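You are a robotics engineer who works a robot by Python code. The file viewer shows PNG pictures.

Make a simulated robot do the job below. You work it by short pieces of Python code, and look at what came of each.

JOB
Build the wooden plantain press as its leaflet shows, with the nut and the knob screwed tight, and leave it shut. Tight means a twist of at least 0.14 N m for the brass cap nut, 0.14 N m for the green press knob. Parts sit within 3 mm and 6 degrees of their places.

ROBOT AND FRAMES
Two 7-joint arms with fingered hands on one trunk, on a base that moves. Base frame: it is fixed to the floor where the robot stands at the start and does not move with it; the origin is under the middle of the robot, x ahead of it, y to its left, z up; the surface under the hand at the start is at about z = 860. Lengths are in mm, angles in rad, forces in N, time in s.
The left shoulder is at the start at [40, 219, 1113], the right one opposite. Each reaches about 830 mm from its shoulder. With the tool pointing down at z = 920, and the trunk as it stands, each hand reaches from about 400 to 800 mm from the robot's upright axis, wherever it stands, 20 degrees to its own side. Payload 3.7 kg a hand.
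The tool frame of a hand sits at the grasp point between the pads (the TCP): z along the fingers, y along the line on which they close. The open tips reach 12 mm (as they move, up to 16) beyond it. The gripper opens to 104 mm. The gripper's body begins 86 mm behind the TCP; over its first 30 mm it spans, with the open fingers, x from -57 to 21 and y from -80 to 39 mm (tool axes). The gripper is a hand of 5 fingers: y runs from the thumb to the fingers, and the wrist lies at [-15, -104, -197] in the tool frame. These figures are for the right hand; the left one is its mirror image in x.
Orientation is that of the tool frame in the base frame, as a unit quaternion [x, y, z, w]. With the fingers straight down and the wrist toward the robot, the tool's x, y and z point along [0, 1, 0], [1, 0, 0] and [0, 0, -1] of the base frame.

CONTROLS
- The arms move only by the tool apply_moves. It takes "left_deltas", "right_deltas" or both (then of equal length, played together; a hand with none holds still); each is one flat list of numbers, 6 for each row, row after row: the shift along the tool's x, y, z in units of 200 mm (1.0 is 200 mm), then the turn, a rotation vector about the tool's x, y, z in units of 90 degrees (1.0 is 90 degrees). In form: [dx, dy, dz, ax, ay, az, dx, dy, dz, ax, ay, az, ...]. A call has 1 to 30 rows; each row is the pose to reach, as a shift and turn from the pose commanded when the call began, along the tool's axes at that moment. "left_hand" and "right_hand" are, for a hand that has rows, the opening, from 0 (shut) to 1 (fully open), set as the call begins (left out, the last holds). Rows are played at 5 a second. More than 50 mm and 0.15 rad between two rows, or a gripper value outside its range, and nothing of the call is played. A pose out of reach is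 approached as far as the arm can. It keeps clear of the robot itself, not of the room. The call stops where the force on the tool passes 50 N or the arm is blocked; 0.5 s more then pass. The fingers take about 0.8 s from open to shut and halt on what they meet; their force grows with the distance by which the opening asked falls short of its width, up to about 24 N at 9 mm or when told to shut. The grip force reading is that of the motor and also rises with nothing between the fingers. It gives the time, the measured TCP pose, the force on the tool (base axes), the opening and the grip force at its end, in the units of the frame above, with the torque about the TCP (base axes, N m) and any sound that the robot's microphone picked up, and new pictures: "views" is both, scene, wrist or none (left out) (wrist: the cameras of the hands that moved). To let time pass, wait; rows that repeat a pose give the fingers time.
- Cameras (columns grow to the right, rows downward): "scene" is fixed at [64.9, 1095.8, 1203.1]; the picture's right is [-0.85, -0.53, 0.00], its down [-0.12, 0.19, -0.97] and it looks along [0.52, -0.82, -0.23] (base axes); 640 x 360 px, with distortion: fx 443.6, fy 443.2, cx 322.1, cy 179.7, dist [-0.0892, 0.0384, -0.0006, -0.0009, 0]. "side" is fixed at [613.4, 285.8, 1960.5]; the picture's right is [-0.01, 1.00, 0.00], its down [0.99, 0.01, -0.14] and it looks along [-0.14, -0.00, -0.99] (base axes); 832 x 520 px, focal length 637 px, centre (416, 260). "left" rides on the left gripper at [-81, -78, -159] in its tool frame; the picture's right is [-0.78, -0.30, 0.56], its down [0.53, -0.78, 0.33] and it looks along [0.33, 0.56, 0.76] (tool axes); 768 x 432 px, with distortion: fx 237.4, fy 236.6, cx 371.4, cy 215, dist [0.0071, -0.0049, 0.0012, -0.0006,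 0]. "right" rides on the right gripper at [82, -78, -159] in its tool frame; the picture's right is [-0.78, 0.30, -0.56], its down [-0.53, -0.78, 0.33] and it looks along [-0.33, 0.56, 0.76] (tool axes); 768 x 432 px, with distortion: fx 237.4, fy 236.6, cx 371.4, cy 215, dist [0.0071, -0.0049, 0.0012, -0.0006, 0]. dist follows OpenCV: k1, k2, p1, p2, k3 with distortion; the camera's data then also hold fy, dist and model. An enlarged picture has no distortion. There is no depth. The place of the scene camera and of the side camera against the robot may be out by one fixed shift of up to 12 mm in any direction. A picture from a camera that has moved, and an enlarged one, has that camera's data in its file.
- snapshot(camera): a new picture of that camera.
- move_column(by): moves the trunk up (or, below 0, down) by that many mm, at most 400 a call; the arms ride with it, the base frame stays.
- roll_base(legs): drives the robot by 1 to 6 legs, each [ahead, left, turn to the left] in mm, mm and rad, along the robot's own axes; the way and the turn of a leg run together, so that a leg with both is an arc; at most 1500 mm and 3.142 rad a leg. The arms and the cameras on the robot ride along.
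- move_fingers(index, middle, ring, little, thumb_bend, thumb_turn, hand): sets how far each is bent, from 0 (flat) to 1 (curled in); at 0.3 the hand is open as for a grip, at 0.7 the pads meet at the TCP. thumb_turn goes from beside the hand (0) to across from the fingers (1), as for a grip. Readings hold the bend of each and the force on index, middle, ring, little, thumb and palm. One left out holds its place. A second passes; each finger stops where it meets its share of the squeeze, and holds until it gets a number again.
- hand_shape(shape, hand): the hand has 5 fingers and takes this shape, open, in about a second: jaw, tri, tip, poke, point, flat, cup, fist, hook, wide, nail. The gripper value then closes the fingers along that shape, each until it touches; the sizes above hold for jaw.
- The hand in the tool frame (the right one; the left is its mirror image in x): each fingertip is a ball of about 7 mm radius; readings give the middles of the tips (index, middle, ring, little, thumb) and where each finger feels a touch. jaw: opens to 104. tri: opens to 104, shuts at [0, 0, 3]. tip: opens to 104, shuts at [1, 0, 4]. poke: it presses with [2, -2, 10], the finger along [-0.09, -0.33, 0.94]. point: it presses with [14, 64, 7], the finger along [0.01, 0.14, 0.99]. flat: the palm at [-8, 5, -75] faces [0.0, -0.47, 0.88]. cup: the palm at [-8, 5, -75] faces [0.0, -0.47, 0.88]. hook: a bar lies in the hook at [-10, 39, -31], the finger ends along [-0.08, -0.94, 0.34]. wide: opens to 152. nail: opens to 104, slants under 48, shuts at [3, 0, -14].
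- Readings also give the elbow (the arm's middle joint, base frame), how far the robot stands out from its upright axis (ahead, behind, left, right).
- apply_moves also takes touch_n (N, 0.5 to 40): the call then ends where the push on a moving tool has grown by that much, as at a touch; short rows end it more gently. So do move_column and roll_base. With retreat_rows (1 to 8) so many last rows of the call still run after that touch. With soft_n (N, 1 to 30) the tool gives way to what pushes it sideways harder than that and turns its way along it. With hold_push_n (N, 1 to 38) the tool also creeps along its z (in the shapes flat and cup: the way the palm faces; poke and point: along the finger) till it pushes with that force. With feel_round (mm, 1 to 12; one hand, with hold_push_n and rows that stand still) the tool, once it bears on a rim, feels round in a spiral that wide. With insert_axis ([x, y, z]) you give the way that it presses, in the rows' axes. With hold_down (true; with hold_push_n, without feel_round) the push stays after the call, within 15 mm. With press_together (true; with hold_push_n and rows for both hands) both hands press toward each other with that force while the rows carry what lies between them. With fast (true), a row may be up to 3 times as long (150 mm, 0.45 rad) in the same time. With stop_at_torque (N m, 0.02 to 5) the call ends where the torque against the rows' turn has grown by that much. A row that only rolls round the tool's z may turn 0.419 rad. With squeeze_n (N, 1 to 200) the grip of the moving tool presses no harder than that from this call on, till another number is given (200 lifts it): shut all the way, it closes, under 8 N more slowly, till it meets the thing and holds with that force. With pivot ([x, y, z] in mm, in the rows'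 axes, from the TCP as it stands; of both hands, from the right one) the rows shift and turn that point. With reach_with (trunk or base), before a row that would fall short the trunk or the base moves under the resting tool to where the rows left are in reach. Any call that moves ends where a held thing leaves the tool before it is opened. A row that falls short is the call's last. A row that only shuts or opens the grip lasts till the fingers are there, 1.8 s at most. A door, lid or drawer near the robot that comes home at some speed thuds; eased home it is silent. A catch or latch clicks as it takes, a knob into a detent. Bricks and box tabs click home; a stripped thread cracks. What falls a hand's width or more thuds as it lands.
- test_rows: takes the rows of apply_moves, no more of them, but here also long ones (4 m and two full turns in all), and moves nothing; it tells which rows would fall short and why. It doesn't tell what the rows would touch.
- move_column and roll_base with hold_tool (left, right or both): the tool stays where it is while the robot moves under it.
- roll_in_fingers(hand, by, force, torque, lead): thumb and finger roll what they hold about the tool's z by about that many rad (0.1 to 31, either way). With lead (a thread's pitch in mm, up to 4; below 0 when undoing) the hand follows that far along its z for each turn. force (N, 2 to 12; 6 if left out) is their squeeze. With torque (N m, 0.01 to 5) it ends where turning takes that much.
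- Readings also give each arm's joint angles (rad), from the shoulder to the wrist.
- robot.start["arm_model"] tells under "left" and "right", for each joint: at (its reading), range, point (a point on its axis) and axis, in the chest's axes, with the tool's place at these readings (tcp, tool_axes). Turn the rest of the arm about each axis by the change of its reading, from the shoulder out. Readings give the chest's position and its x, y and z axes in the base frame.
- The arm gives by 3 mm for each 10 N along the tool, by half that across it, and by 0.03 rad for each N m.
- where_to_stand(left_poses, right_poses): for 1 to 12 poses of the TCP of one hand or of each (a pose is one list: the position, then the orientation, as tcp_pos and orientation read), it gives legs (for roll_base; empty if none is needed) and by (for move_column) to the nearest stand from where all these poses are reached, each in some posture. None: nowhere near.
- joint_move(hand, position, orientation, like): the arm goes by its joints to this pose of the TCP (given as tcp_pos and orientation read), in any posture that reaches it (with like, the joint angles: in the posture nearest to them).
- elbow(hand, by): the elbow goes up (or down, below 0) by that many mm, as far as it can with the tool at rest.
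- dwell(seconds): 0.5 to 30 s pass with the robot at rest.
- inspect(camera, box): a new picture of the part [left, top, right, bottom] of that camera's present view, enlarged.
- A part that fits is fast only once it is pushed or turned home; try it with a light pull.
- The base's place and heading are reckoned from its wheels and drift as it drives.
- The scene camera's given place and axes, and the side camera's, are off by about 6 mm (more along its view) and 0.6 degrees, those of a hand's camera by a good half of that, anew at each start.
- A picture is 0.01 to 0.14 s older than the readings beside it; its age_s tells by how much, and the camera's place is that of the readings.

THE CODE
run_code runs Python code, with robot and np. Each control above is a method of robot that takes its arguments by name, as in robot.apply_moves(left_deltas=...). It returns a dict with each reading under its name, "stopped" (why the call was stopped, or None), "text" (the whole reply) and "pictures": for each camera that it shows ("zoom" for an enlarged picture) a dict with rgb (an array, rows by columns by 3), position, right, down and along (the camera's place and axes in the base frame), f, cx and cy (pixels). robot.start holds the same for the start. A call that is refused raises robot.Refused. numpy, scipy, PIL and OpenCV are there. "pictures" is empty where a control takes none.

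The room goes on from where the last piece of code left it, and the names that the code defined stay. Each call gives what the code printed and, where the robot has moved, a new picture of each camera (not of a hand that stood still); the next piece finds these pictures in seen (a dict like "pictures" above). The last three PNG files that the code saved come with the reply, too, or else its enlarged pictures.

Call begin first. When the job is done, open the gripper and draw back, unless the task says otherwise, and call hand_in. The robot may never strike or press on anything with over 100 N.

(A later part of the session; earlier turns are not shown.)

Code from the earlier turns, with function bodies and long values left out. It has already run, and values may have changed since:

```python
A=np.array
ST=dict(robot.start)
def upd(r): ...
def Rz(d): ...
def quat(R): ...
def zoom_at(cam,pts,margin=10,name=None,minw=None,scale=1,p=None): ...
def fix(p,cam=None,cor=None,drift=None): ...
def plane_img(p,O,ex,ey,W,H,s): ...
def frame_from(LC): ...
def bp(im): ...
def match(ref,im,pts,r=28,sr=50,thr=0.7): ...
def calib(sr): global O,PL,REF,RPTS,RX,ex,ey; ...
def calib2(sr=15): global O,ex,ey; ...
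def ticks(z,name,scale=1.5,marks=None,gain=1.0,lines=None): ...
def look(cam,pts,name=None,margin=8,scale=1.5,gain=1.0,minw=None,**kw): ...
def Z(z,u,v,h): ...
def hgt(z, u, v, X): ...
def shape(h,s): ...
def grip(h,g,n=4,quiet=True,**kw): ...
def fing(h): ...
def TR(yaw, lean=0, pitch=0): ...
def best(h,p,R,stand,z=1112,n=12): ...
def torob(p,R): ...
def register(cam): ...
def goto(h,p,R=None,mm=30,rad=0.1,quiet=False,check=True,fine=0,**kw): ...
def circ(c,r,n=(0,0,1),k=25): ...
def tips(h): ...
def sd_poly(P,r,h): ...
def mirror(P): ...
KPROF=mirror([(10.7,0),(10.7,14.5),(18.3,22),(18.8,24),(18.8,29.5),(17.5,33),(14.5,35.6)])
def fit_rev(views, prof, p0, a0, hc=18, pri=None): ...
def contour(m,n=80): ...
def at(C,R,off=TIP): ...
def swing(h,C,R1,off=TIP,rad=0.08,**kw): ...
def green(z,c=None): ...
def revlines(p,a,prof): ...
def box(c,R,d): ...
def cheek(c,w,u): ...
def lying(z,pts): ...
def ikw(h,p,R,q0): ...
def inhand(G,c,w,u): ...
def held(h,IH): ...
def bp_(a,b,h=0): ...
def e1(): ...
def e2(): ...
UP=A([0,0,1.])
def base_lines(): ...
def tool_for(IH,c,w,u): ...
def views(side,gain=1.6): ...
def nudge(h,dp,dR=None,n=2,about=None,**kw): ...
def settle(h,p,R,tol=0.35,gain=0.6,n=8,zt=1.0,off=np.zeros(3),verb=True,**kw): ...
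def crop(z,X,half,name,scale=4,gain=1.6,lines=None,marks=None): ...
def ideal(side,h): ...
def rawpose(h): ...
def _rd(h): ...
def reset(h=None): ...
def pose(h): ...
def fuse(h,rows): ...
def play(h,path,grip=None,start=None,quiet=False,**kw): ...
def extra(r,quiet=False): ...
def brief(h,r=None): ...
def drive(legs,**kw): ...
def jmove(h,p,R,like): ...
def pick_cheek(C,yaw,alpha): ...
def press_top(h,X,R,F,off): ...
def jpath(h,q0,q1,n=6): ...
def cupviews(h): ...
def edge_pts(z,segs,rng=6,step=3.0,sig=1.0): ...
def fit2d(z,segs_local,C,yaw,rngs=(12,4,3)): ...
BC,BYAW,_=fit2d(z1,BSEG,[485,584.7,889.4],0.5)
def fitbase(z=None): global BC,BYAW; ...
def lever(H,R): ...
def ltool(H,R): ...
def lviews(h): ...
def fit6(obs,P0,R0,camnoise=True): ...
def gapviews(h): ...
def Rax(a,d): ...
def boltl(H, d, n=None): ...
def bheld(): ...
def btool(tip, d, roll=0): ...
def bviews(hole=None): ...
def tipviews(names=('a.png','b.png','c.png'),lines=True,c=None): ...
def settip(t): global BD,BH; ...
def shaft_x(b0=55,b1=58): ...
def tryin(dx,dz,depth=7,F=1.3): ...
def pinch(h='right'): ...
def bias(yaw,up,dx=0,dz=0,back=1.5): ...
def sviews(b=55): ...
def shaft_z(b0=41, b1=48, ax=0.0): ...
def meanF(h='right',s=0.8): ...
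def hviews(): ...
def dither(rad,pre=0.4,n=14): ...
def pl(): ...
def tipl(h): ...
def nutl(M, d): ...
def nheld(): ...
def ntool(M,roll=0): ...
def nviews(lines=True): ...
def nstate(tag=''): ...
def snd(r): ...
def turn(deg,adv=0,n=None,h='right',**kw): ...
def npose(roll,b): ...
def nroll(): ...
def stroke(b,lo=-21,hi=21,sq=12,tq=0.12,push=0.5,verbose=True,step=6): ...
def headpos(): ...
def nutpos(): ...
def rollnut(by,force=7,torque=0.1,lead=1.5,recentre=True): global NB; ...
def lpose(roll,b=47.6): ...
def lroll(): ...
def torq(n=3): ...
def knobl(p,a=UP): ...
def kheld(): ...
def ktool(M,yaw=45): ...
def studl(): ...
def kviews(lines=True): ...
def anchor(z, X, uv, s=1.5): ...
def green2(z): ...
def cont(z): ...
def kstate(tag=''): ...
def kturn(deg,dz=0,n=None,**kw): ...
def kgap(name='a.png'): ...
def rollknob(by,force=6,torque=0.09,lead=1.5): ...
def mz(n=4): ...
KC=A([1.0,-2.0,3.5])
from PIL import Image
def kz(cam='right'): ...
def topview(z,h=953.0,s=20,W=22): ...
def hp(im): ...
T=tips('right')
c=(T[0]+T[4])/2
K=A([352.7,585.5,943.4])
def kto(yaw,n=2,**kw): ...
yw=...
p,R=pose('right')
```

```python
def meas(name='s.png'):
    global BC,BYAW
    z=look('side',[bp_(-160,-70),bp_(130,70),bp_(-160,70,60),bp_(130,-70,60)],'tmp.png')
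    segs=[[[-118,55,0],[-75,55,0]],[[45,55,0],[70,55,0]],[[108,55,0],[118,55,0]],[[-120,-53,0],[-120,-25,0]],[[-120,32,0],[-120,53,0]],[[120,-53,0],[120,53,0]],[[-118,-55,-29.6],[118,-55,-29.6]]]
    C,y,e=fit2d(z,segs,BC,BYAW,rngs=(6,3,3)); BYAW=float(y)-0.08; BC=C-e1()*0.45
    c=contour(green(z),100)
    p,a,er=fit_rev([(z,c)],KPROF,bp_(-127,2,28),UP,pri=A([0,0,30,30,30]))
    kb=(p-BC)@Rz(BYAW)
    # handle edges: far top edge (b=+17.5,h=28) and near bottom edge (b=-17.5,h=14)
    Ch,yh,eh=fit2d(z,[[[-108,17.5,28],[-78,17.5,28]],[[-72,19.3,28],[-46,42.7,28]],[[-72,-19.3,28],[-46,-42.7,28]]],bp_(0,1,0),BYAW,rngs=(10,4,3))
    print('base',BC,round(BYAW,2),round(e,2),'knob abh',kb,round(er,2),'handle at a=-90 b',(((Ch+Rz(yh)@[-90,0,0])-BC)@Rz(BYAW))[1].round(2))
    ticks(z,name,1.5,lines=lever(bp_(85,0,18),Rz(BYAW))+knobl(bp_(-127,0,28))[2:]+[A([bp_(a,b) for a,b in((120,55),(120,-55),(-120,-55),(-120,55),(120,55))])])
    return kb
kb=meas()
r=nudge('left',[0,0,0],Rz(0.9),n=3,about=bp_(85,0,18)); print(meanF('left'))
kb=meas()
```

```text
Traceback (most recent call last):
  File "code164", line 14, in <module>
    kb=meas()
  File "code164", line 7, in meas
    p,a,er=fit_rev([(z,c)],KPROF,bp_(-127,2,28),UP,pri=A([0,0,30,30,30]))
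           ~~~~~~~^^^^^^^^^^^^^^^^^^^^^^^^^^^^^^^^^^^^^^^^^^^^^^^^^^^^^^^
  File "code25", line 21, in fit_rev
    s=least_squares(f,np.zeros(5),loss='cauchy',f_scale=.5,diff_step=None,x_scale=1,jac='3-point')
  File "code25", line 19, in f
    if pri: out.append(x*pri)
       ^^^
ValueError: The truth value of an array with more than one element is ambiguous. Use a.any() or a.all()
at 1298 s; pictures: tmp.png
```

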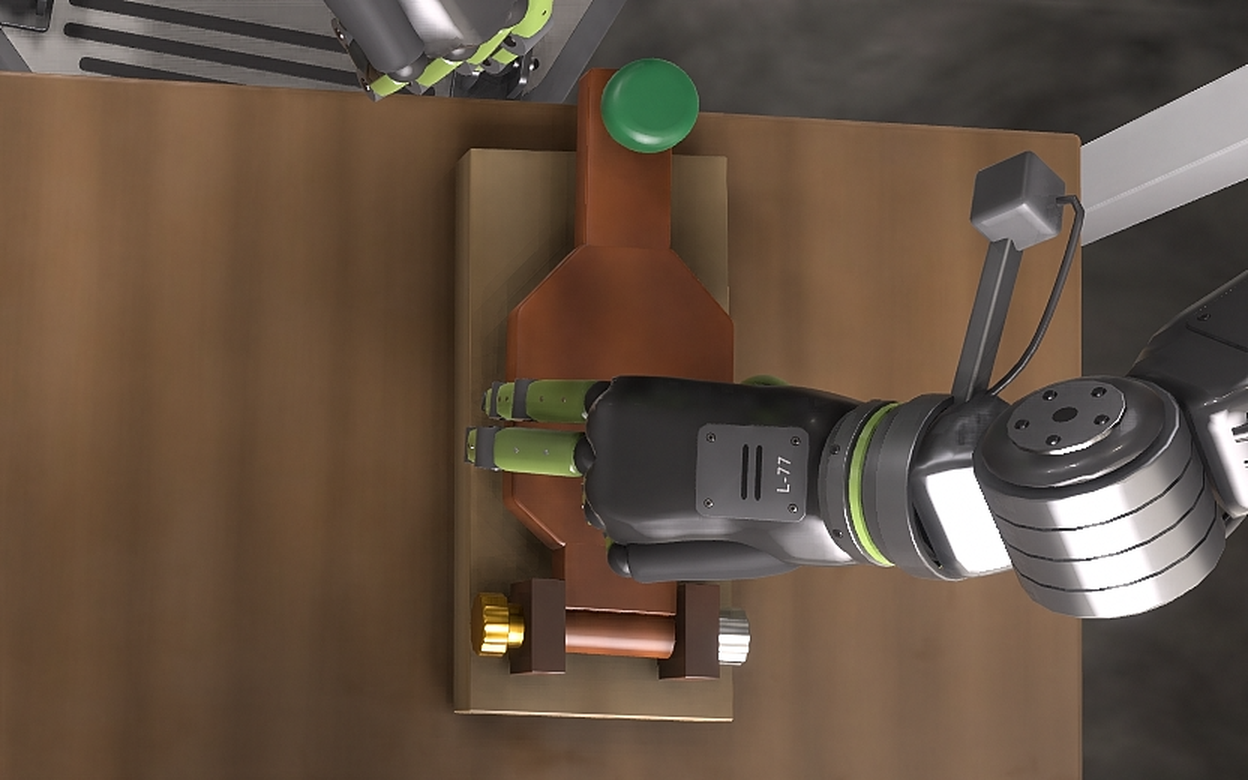

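```python
def meas(name='s.png'):
    global BC,BYAW
    z=look('side',[bp_(-160,-70),bp_(130,70),bp_(-160,70,60),bp_(130,-70,60)],name)
    segs=[[[-118,55,0],[-75,55,0]],[[45,55,0],[70,55,0]],[[108,55,0],[118,55,0]],[[-120,-53,0],[-120,-25,0]],[[-120,32,0],[-120,53,0]],[[120,-53,0],[120,53,0]],[[-118,-55,-29.6],[118,-55,-29.6]]]
    C,y,e=fit2d(z,segs,BC,BYAW,rngs=(6,3,3)); BYAW=float(y)-0.08; BC=C-e1()*0.45
    c=contour(green(z),100)
    p,a,er=fit_rev([(z,c)],KPROF,bp_(-127,2,28),UP,pri=[0,0,30,30,30])
    kb=(p-BC)@Rz(BYAW)
    Ch,yh,eh=fit2d(z,[[[-108,17.5,28],[-78,17.5,28]],[[-72,19.3,28],[-46,42.7,28]],[[-72,-19.3,28],[-46,-42.7,28]]],bp_(0,1,0),BYAW,rngs=(10,4,3))
    print('base',BC,round(BYAW,2),round(e,2),'knob abh',kb,round(er,2),'handle at a=-90 b',(((Ch+Rz(yh)@[-90,0,0])-BC)@Rz(BYAW))[1].round(2))
    ticks(z,name,1.5,lines=lever(bp_(85,0,18),Rz(BYAW))+knobl(bp_(-127,0,28))[2:]+[A([bp_(a,b) for a,b in((120,55),(120,-55),(-120,-55),(-120,55),(120,55))])])
    return kb
kb=meas()
r=nudge('left',[0,0,0],Rz(0.9),n=3,about=bp_(85,0,18)); print(meanF('left'))
kb=meas()
```

```text
base [480.03 578.92 889.4 ] -1.89 0.25 knob abh [-127.74    5.81   28.  ] 0.23 handle at a=-90 b 4.23
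(array([-0.1,  1.2,  1.3]), array([-0.04,  0.01,  0.02]))
base [480.04 578.91 889.4 ] -1.87 0.26 knob abh [-127.87    2.66   28.  ] 0.22 handle at a=-90 b 1.76
at 1300 s; pictures: scene, side, s.png
```

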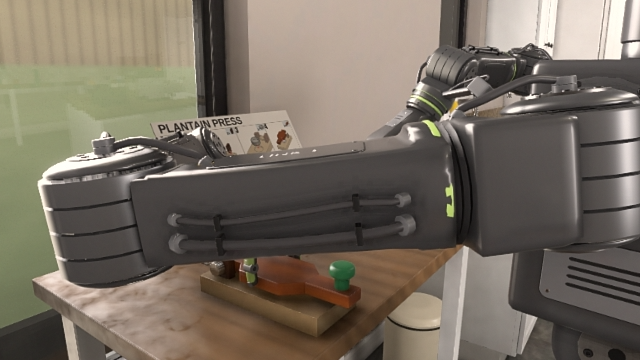

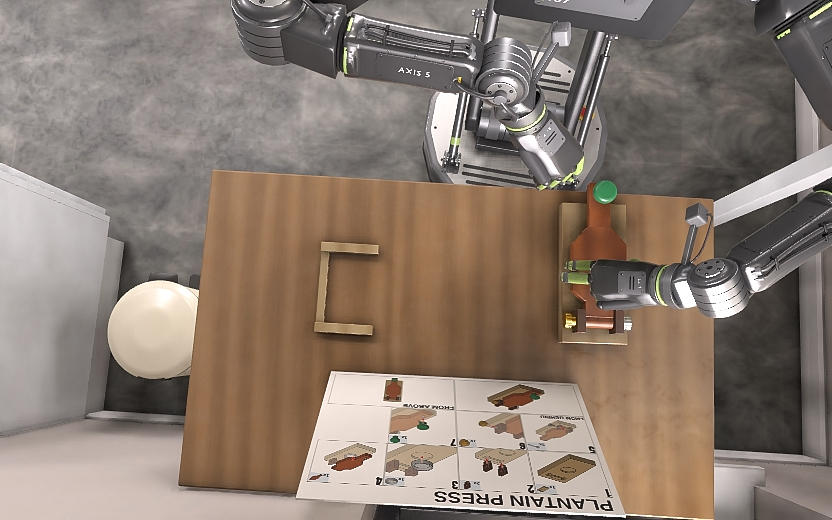

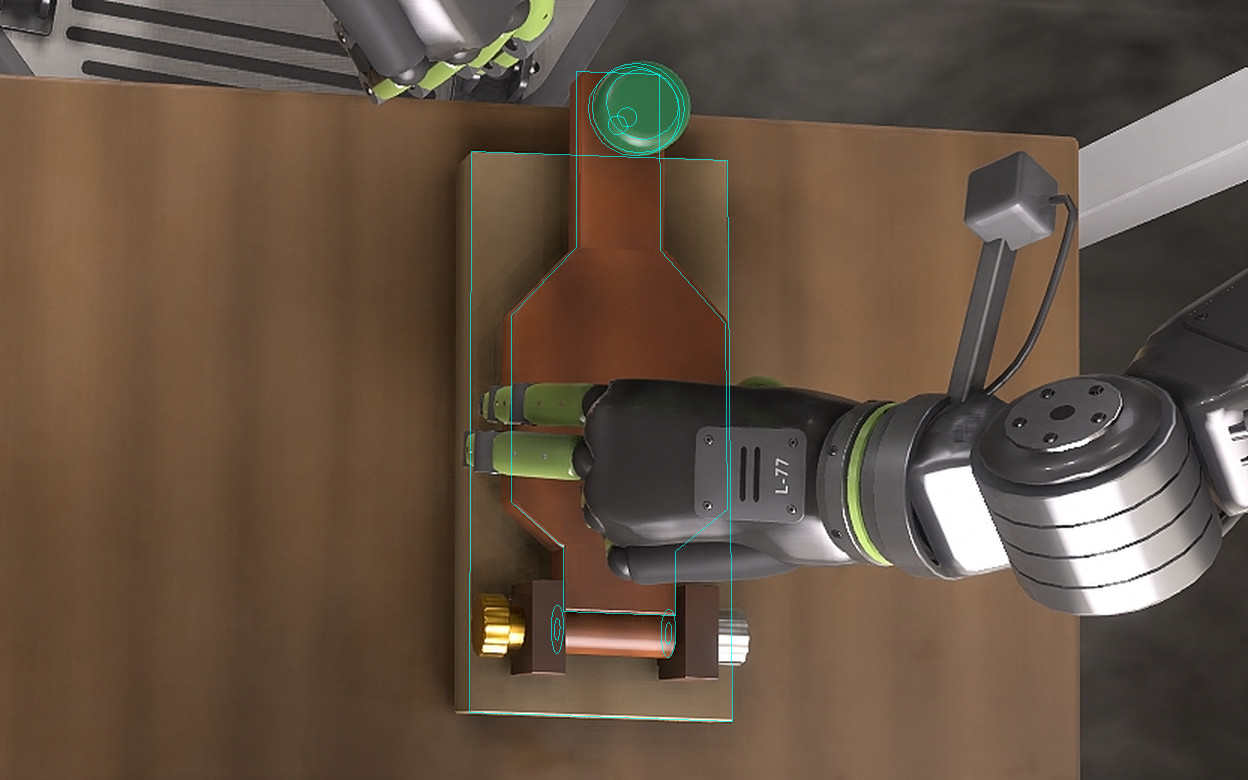

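```python
r=nudge('left',[0,0,0],Rz(0.65),n=3,about=bp_(85,0,18)); print(meanF('left'))
kb=meas()
grip('left',0.0,n=4,quiet=False,squeeze_n=4)
kb=meas()
```

```text
(array([-1.1,  1. ,  1.8]), array([-0.06,  0.  , -0.02]))
base [480.02 578.89 889.4 ] -1.88 0.25 knob abh [-127.13    0.41   28.  ] 0.22 handle at a=-90 b -0.62
left t 1302.3 p [481.43 578.54 914.16] z [-0.14  0.   -0.99] y [-0. -1.  0.] F [-0.2, 0.2, 0.3] M [-0.04, 0.01, 0.02] open 83.7 gf 4.2 ff [2.9, 1.9, 0.1, 0.1, 5.0, 0.0] 
   >> left_mean force: [-0.24, 0.41, 0.25] | left_touch: [[-8.9, 46.0, 1.3], [8.9, 45.8, 3.9], -, -, [-0.2, -44.5, 0.6]] | right_mean force: [0.14, -0.4, 0.0]
base [480.11 578.88 889.4 ] -1.86 0.25 knob abh [-127.31   -0.04   28.  ] 0.22 handle at a=-90 b -0.63
at 1302 s; pictures: scene, side, s.png
```

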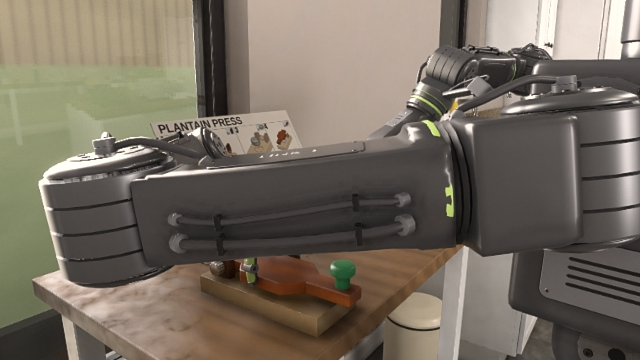

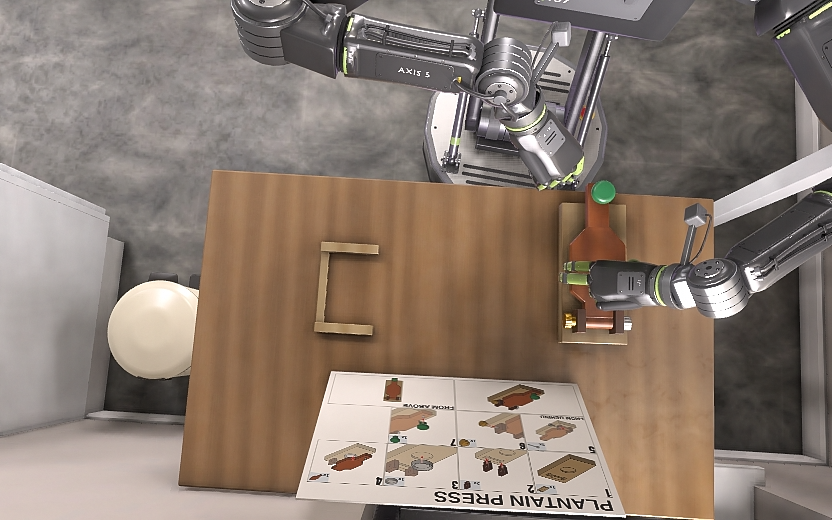

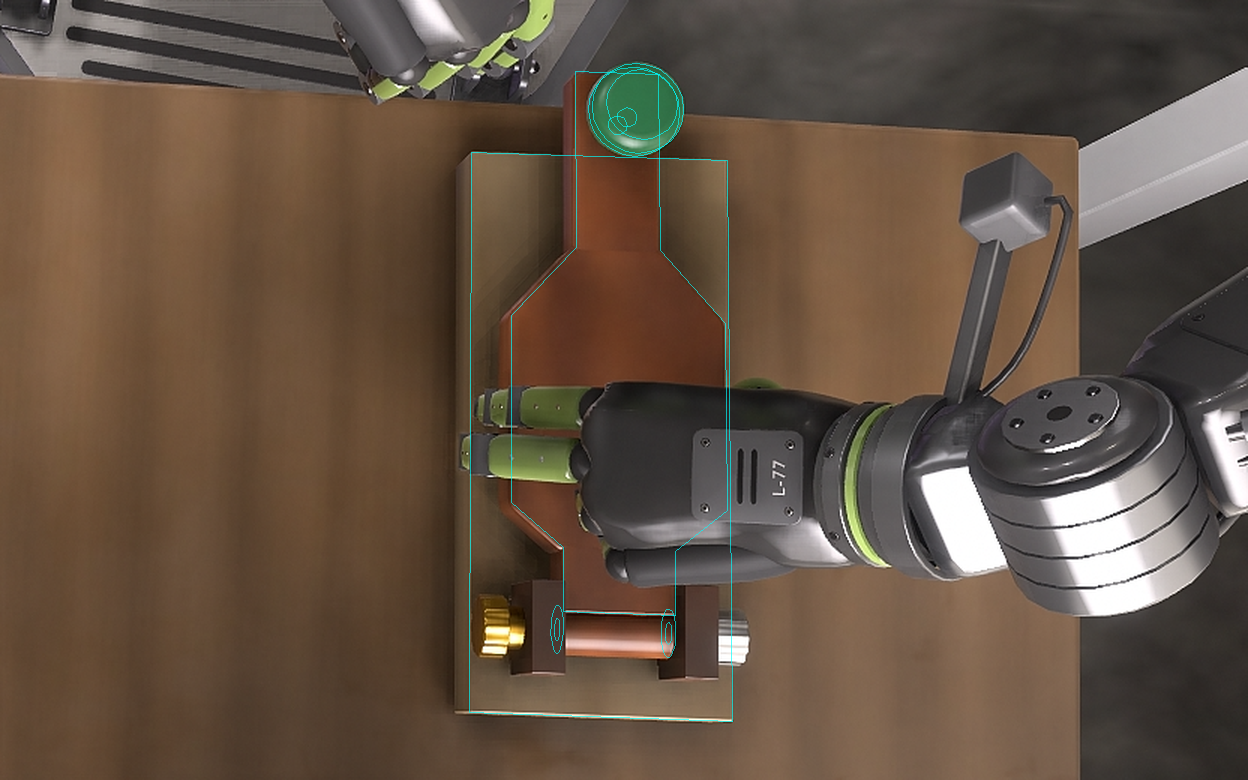

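```python
grip('left',1.0,n=5,quiet=False)
T=A(tips('left')); print(((T-BC)@Rz(BYAW)).round(1))
p,R=pose('left'); goto('left',p+[0,0,70],R,mm=10,touch_n=3)
goto('left',A([495,700,1020]),TR(-75,8,8),touch_n=5)
kb=meas()
z=look('left',[bp_(-160,-60),bp_(130,60,-30),bp_(-160,60,-30),bp_(130,-60,60),bp_(-127,0,70)],'a.png',gain=1.3,scale=1.6)
z=look('right',[bp_(-160,-60,-30),bp_(130,60,-30),bp_(-160,60,-30),bp_(130,-60,60),bp_(-127,0,70)],'b.png',gain=1.3,scale=1.6)
```

```text
left t 1304.2 p [481.43 578.54 914.16] z [-0.14  0.   -0.99] y [-0. -1.  0.] F [-0.6, -0.1, 0.3] M [0.01, 0.0, -0.01] open 98.7 gf 0.1 ff [0.0, 0.0, 0.0, 0.0, 0.1, 0.0] 
   >> left_mean force: [-0.21, -0.13, -0.15] | right_mean force: [-0.08, -0.12, -0.09]
[[ -6.9 -57.8  22.4]
 [ 10.7 -59.3  20.1]
 [ 34.3   7.9  77.5]
 [ 46.7   8.9  80.2]
 [ -0.2  59.1  24.2]]
left t 1307.4 p [481.38 578.85 984.38] z [-0.14  0.   -0.99] y [-0.01 -1.    0.  ] F [0.1, 0.0, -0.5] M [-0.02, -0.04, -0.04] open 98.7 gf 0.1 ff [0.0, 0.0, 0.0, 0.1, 0.0, 0.0] 
   err [-0.05  0.31  0.21] 0.05 q [1.515, 0.759, -1.415, 1.592, 1.998, -1.213, -0.588] elbow [352.9, 910.5, 1145.0]
left t 1312.9 p [ 495.12  699.71 1020.1 ] z [-0.1  -0.17 -0.98] y [ 0.27 -0.95  0.14] F [-0.7, 0.7, -0.2] M [0.02, 0.0, -0.01] open 98.7 gf 0.1 ff [0.0, 0.0, 0.0, 0.0, 0.0, 0.0] 
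   err [ 0.12 -0.29  0.1 ] 0.15 q [1.454, 1.147, -1.281, 1.702, 2.084, -1.166, -0.599] elbow [270.7, 1002.4, 1142.3]
base [480.01 579.02 889.4 ] -1.89 0.26 knob abh [-127.26    0.16   28.  ] 0.17 handle at a=-90 b -0.83
at 1313 s; pictures: scene, left, side, s.png, a.png, b.png
```

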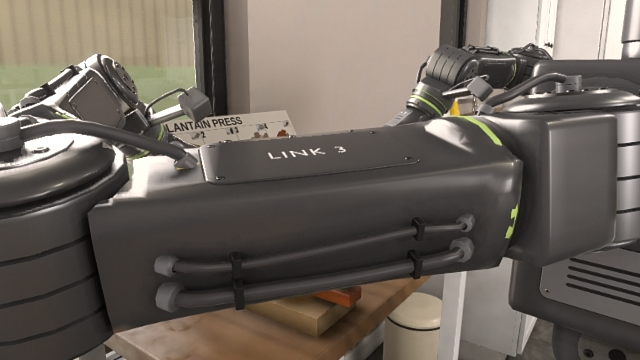

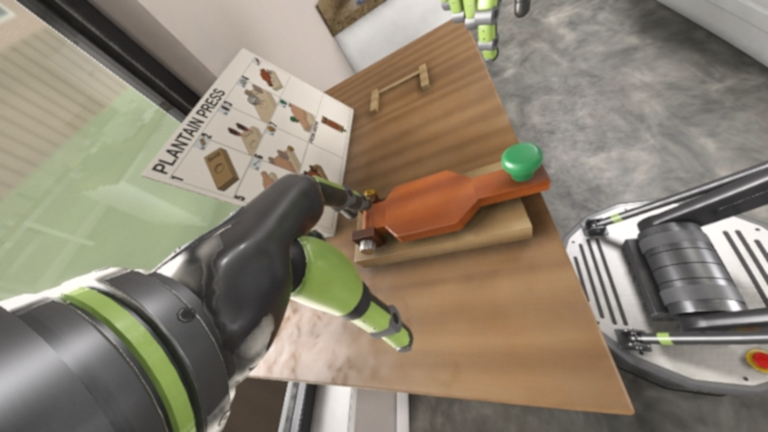

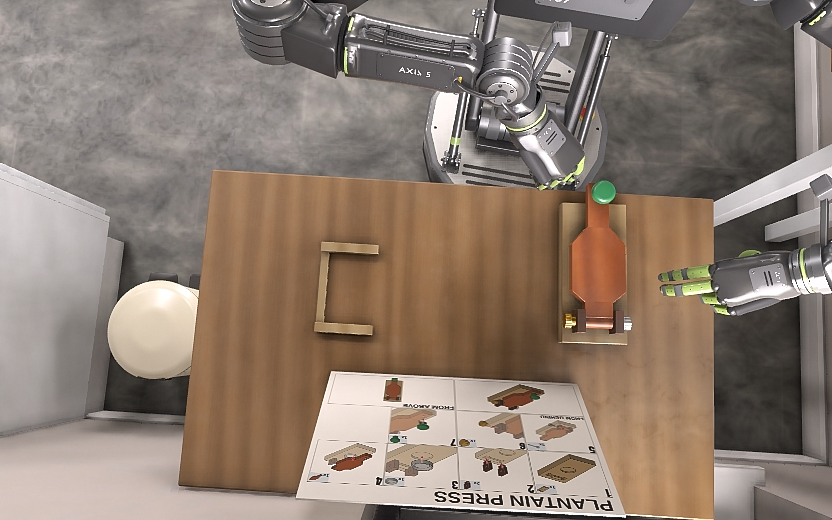

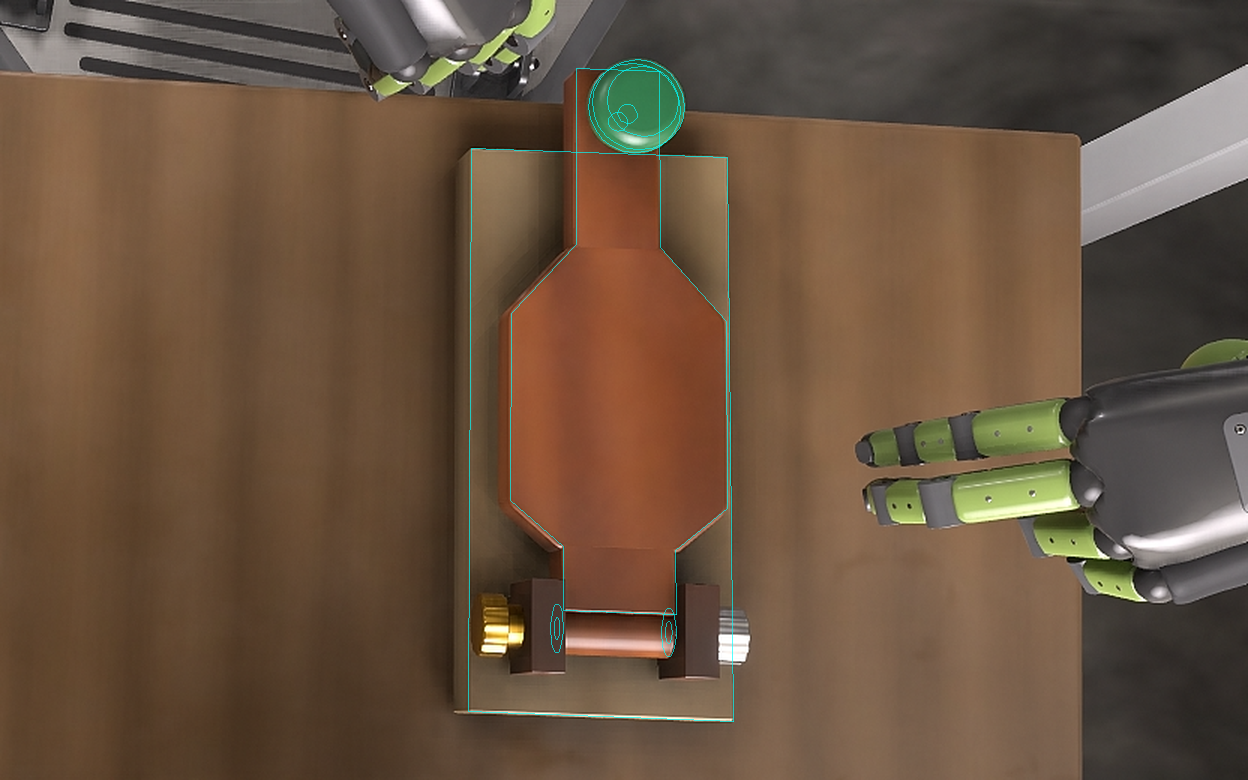

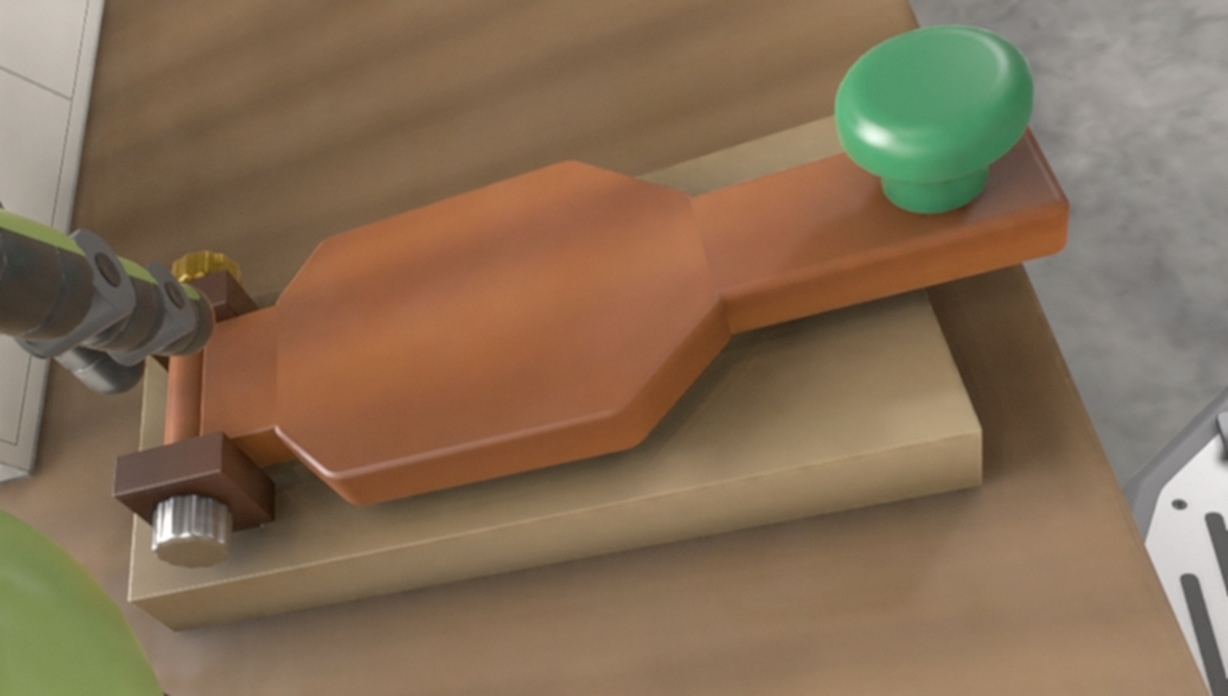

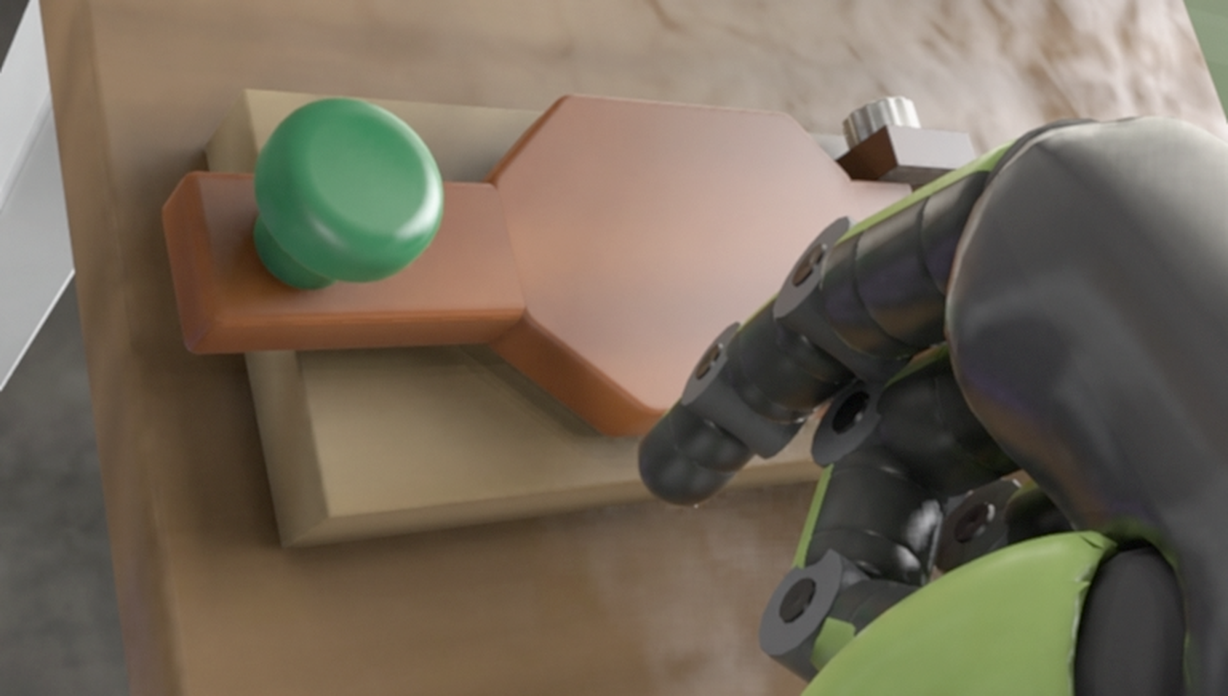

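```python
r=robot.inspect(camera='side',box=[290,355,630,520]); z=r['pictures']['zoom']
Image.fromarray(z['rgb']).rotate(180).resize((z['rgb'].shape[1]*2,z['rgb'].shape[0]*2),Image.LANCZOS).save('l.png')
z=look('side',[bp_(55,-62),bp_(122,62),bp_(55,62,40),bp_(122,-62,40)],'s.png',scale=1.5,gain=1.3,margin=3,lines=ideal(1,0)[:2]+ideal(-1,0)[:2])
z=look('left',[bp_(55,-62),bp_(122,62),bp_(55,62,40),bp_(122,-62,40)],'a.png',scale=1.5,gain=1.4,margin=3,lines=ideal(1,0)[:2])
```

```text
at 1313 s; pictures: l.png, s.png, a.png
```

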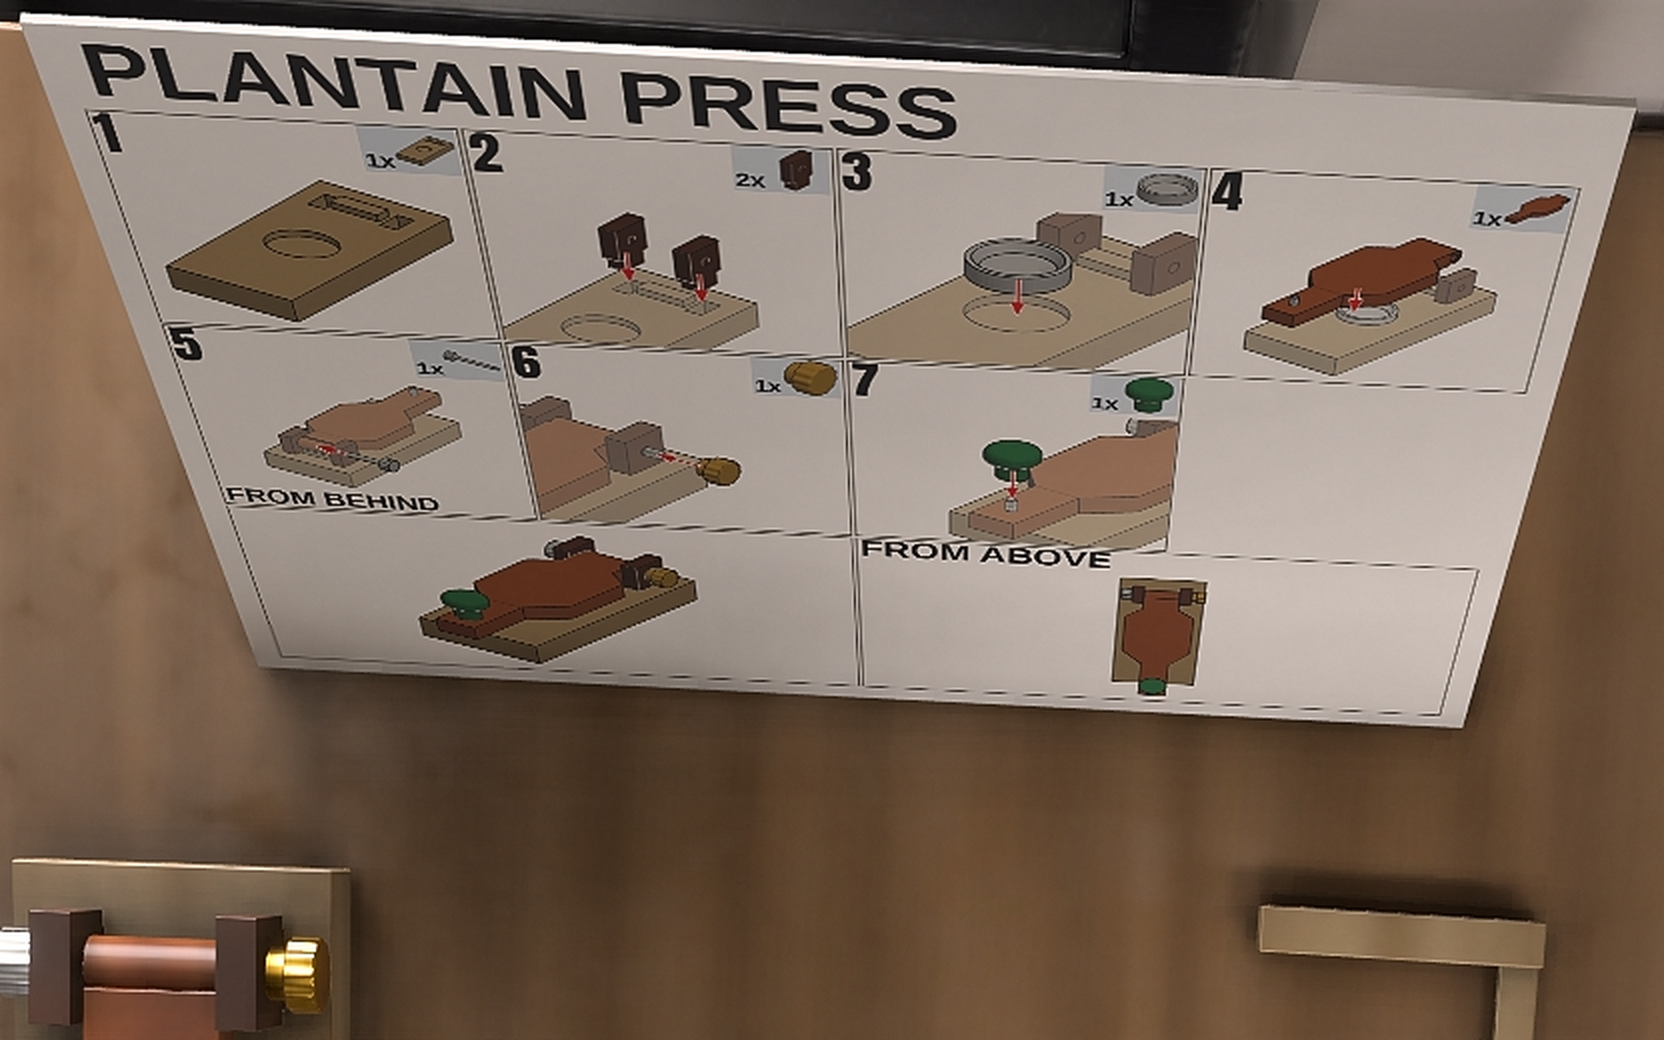

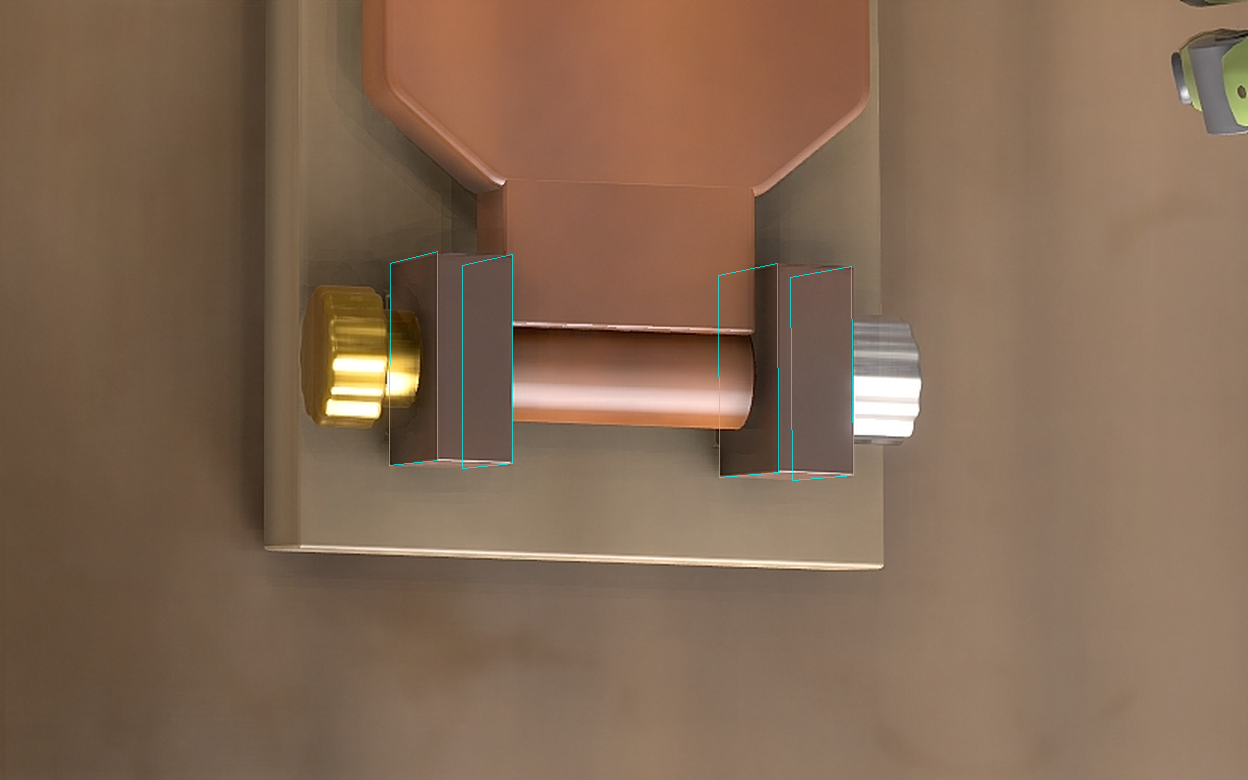

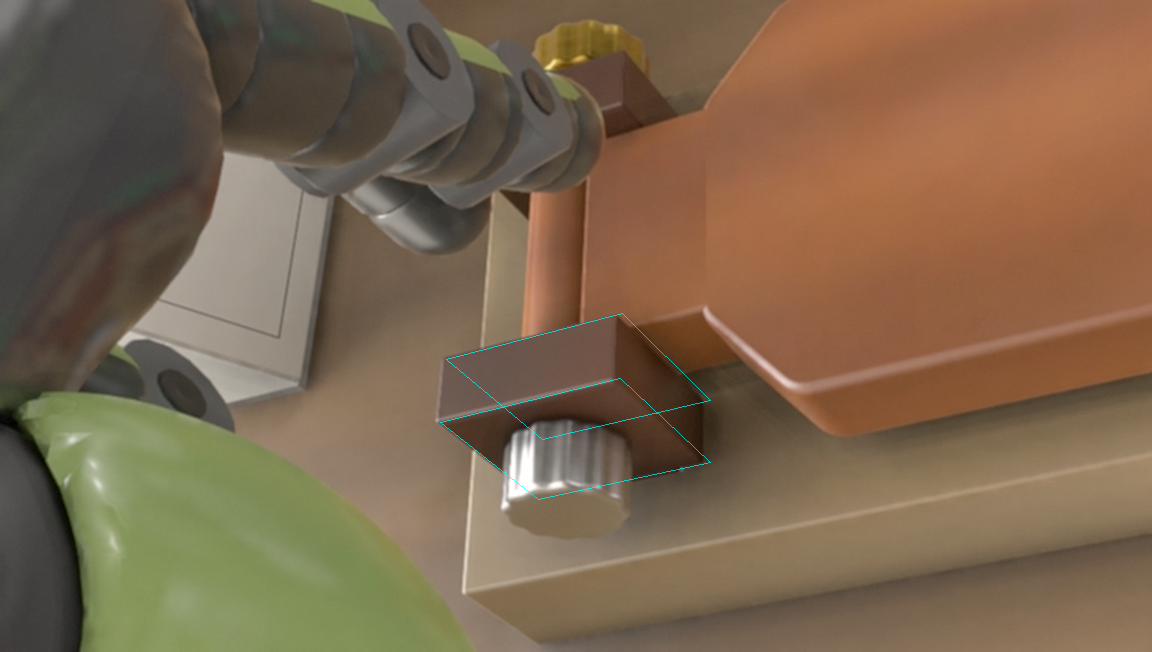

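```python
grip('right',1.0,n=4)
goto('right',A([340,420,1060]),TR(45),touch_n=5)
p,R=pose('left'); goto('left',p+[0,0,35],R,touch_n=5)
r=upd(robot.dwell(seconds=3)); snd(r)
kb=meas(); brief('left'); brief('right')
```

```text
right t 1321.8 p [ 339.67  420.04 1060.08] z [-0. -0. -1.] y [ 0.71  0.71 -0.  ] F [-0.2, 0.0, -0.2] M [0.01, 0.0, 0.01] open 91.9 gf 0.1 ff [0.0, 0.0, 0.0, 0.0, 0.0, 0.0] 
   err [-0.33  0.04  0.08] 0.03 q [1.932, 0.871, -1.574, 2.271, 1.618, -1.051, 0.524] elbow [156.4, 61.8, 1233.0]
left t 1324.0 p [ 495.4   699.59 1055.22] z [-0.09 -0.17 -0.98] y [ 0.27 -0.95  0.14] F [0.2, 0.1, 0.3] M [0.02, 0.0, 0.0] open 98.7 gf 0.0 ff [0.0, 0.1, 0.0, 0.0, 0.0, 0.1] 
   err [ 0.28 -0.12  0.12] 0.04 q [1.56, 1.136, -1.309, 1.679, 2.119, -1.218, -0.56] elbow [274.3, 1001.0, 1159.3]
base [480.06 578.88 889.4 ] -1.91 0.25 knob abh [-127.22    0.29   28.  ] 0.18 handle at a=-90 b -0.69
left t 1327.1 p [ 495.4   699.59 1055.22] z [-0.09 -0.17 -0.98] y [ 0.27 -0.95  0.14] F [0.4, 0.0, 0.7] M [-0.03, 0.0, -0.02] open 98.7 gf 0.0 ff [0.0, 0.1, 0.0, 0.0, 0.1, 0.0] 
right t 1327.1 p [ 339.67  420.04 1060.08] z [-0. -0. -1.] y [ 0.71  0.71 -0.  ] F [-0.2, -0.4, 0.4] M [0.0, 0.0, 0.01] open 91.9 gf 0.1 ff [0.0, 0.1, 0.0, 0.0, 0.1, 0.0]
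at 1328 s; pictures: scene, right, left, side, s.png
```

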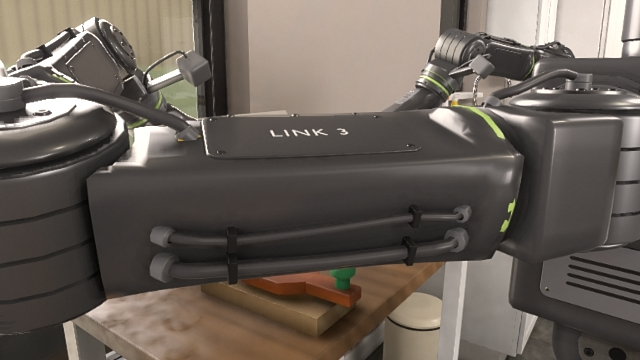

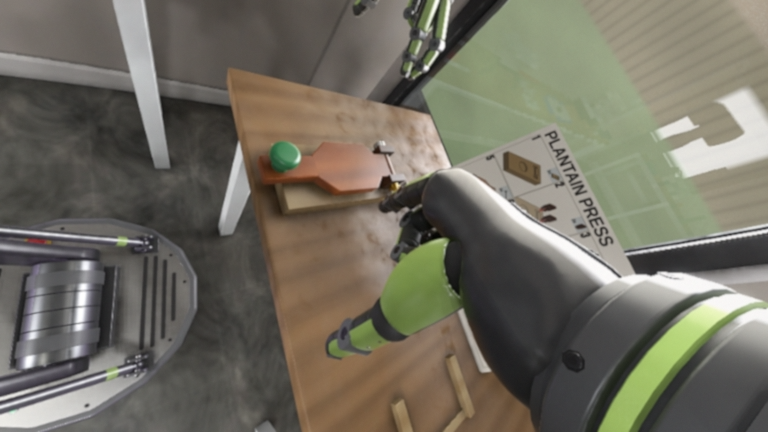

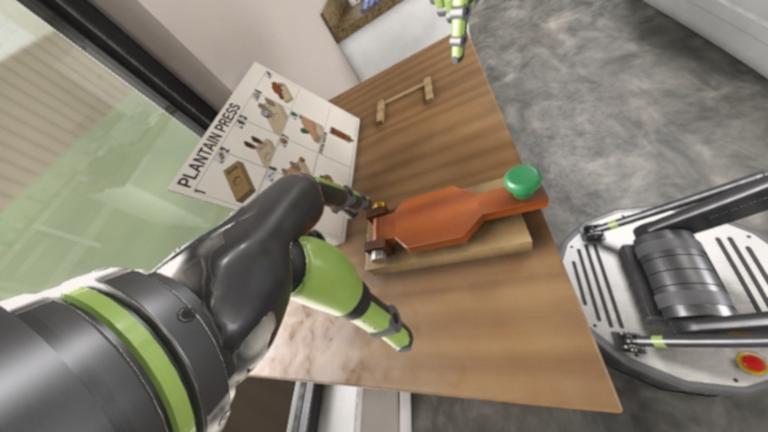

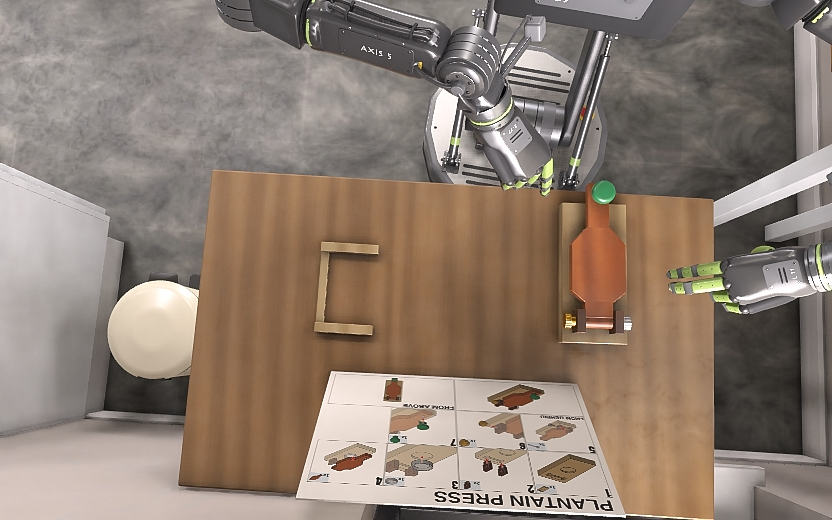

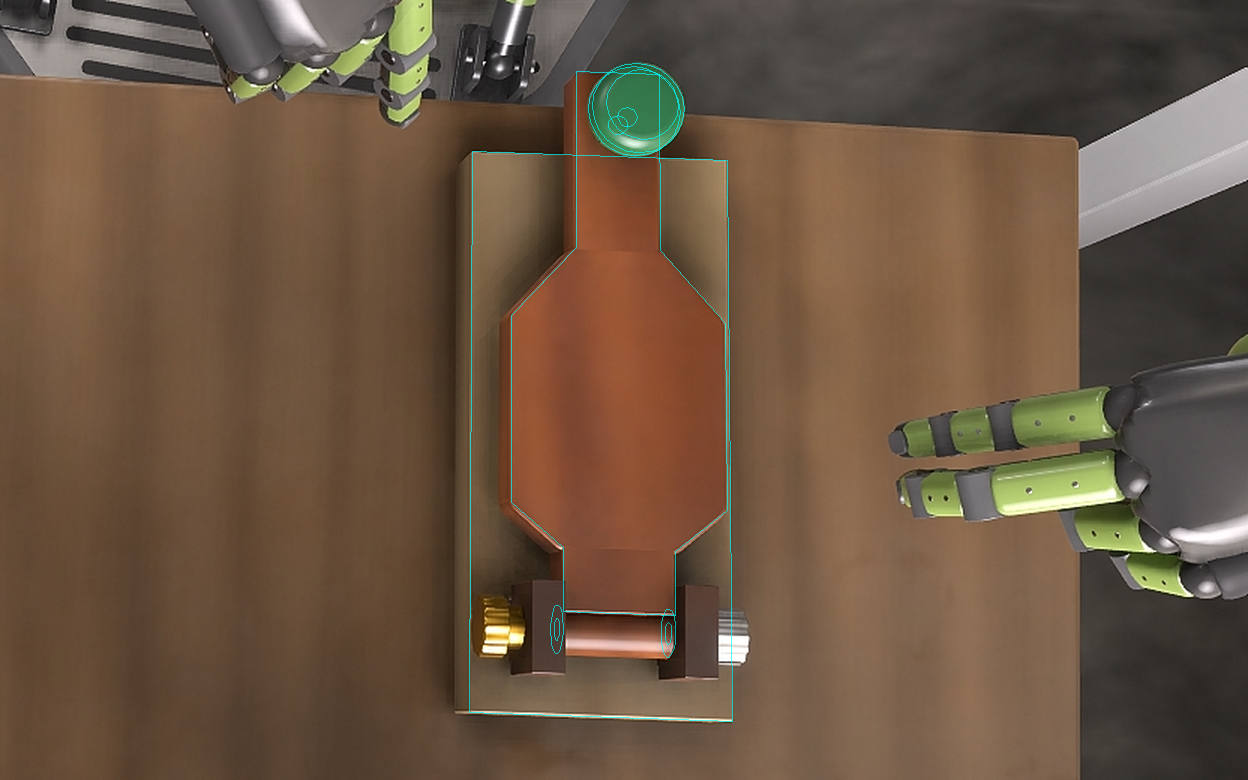

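Request:
hand_in()

```text
Handed in.
```

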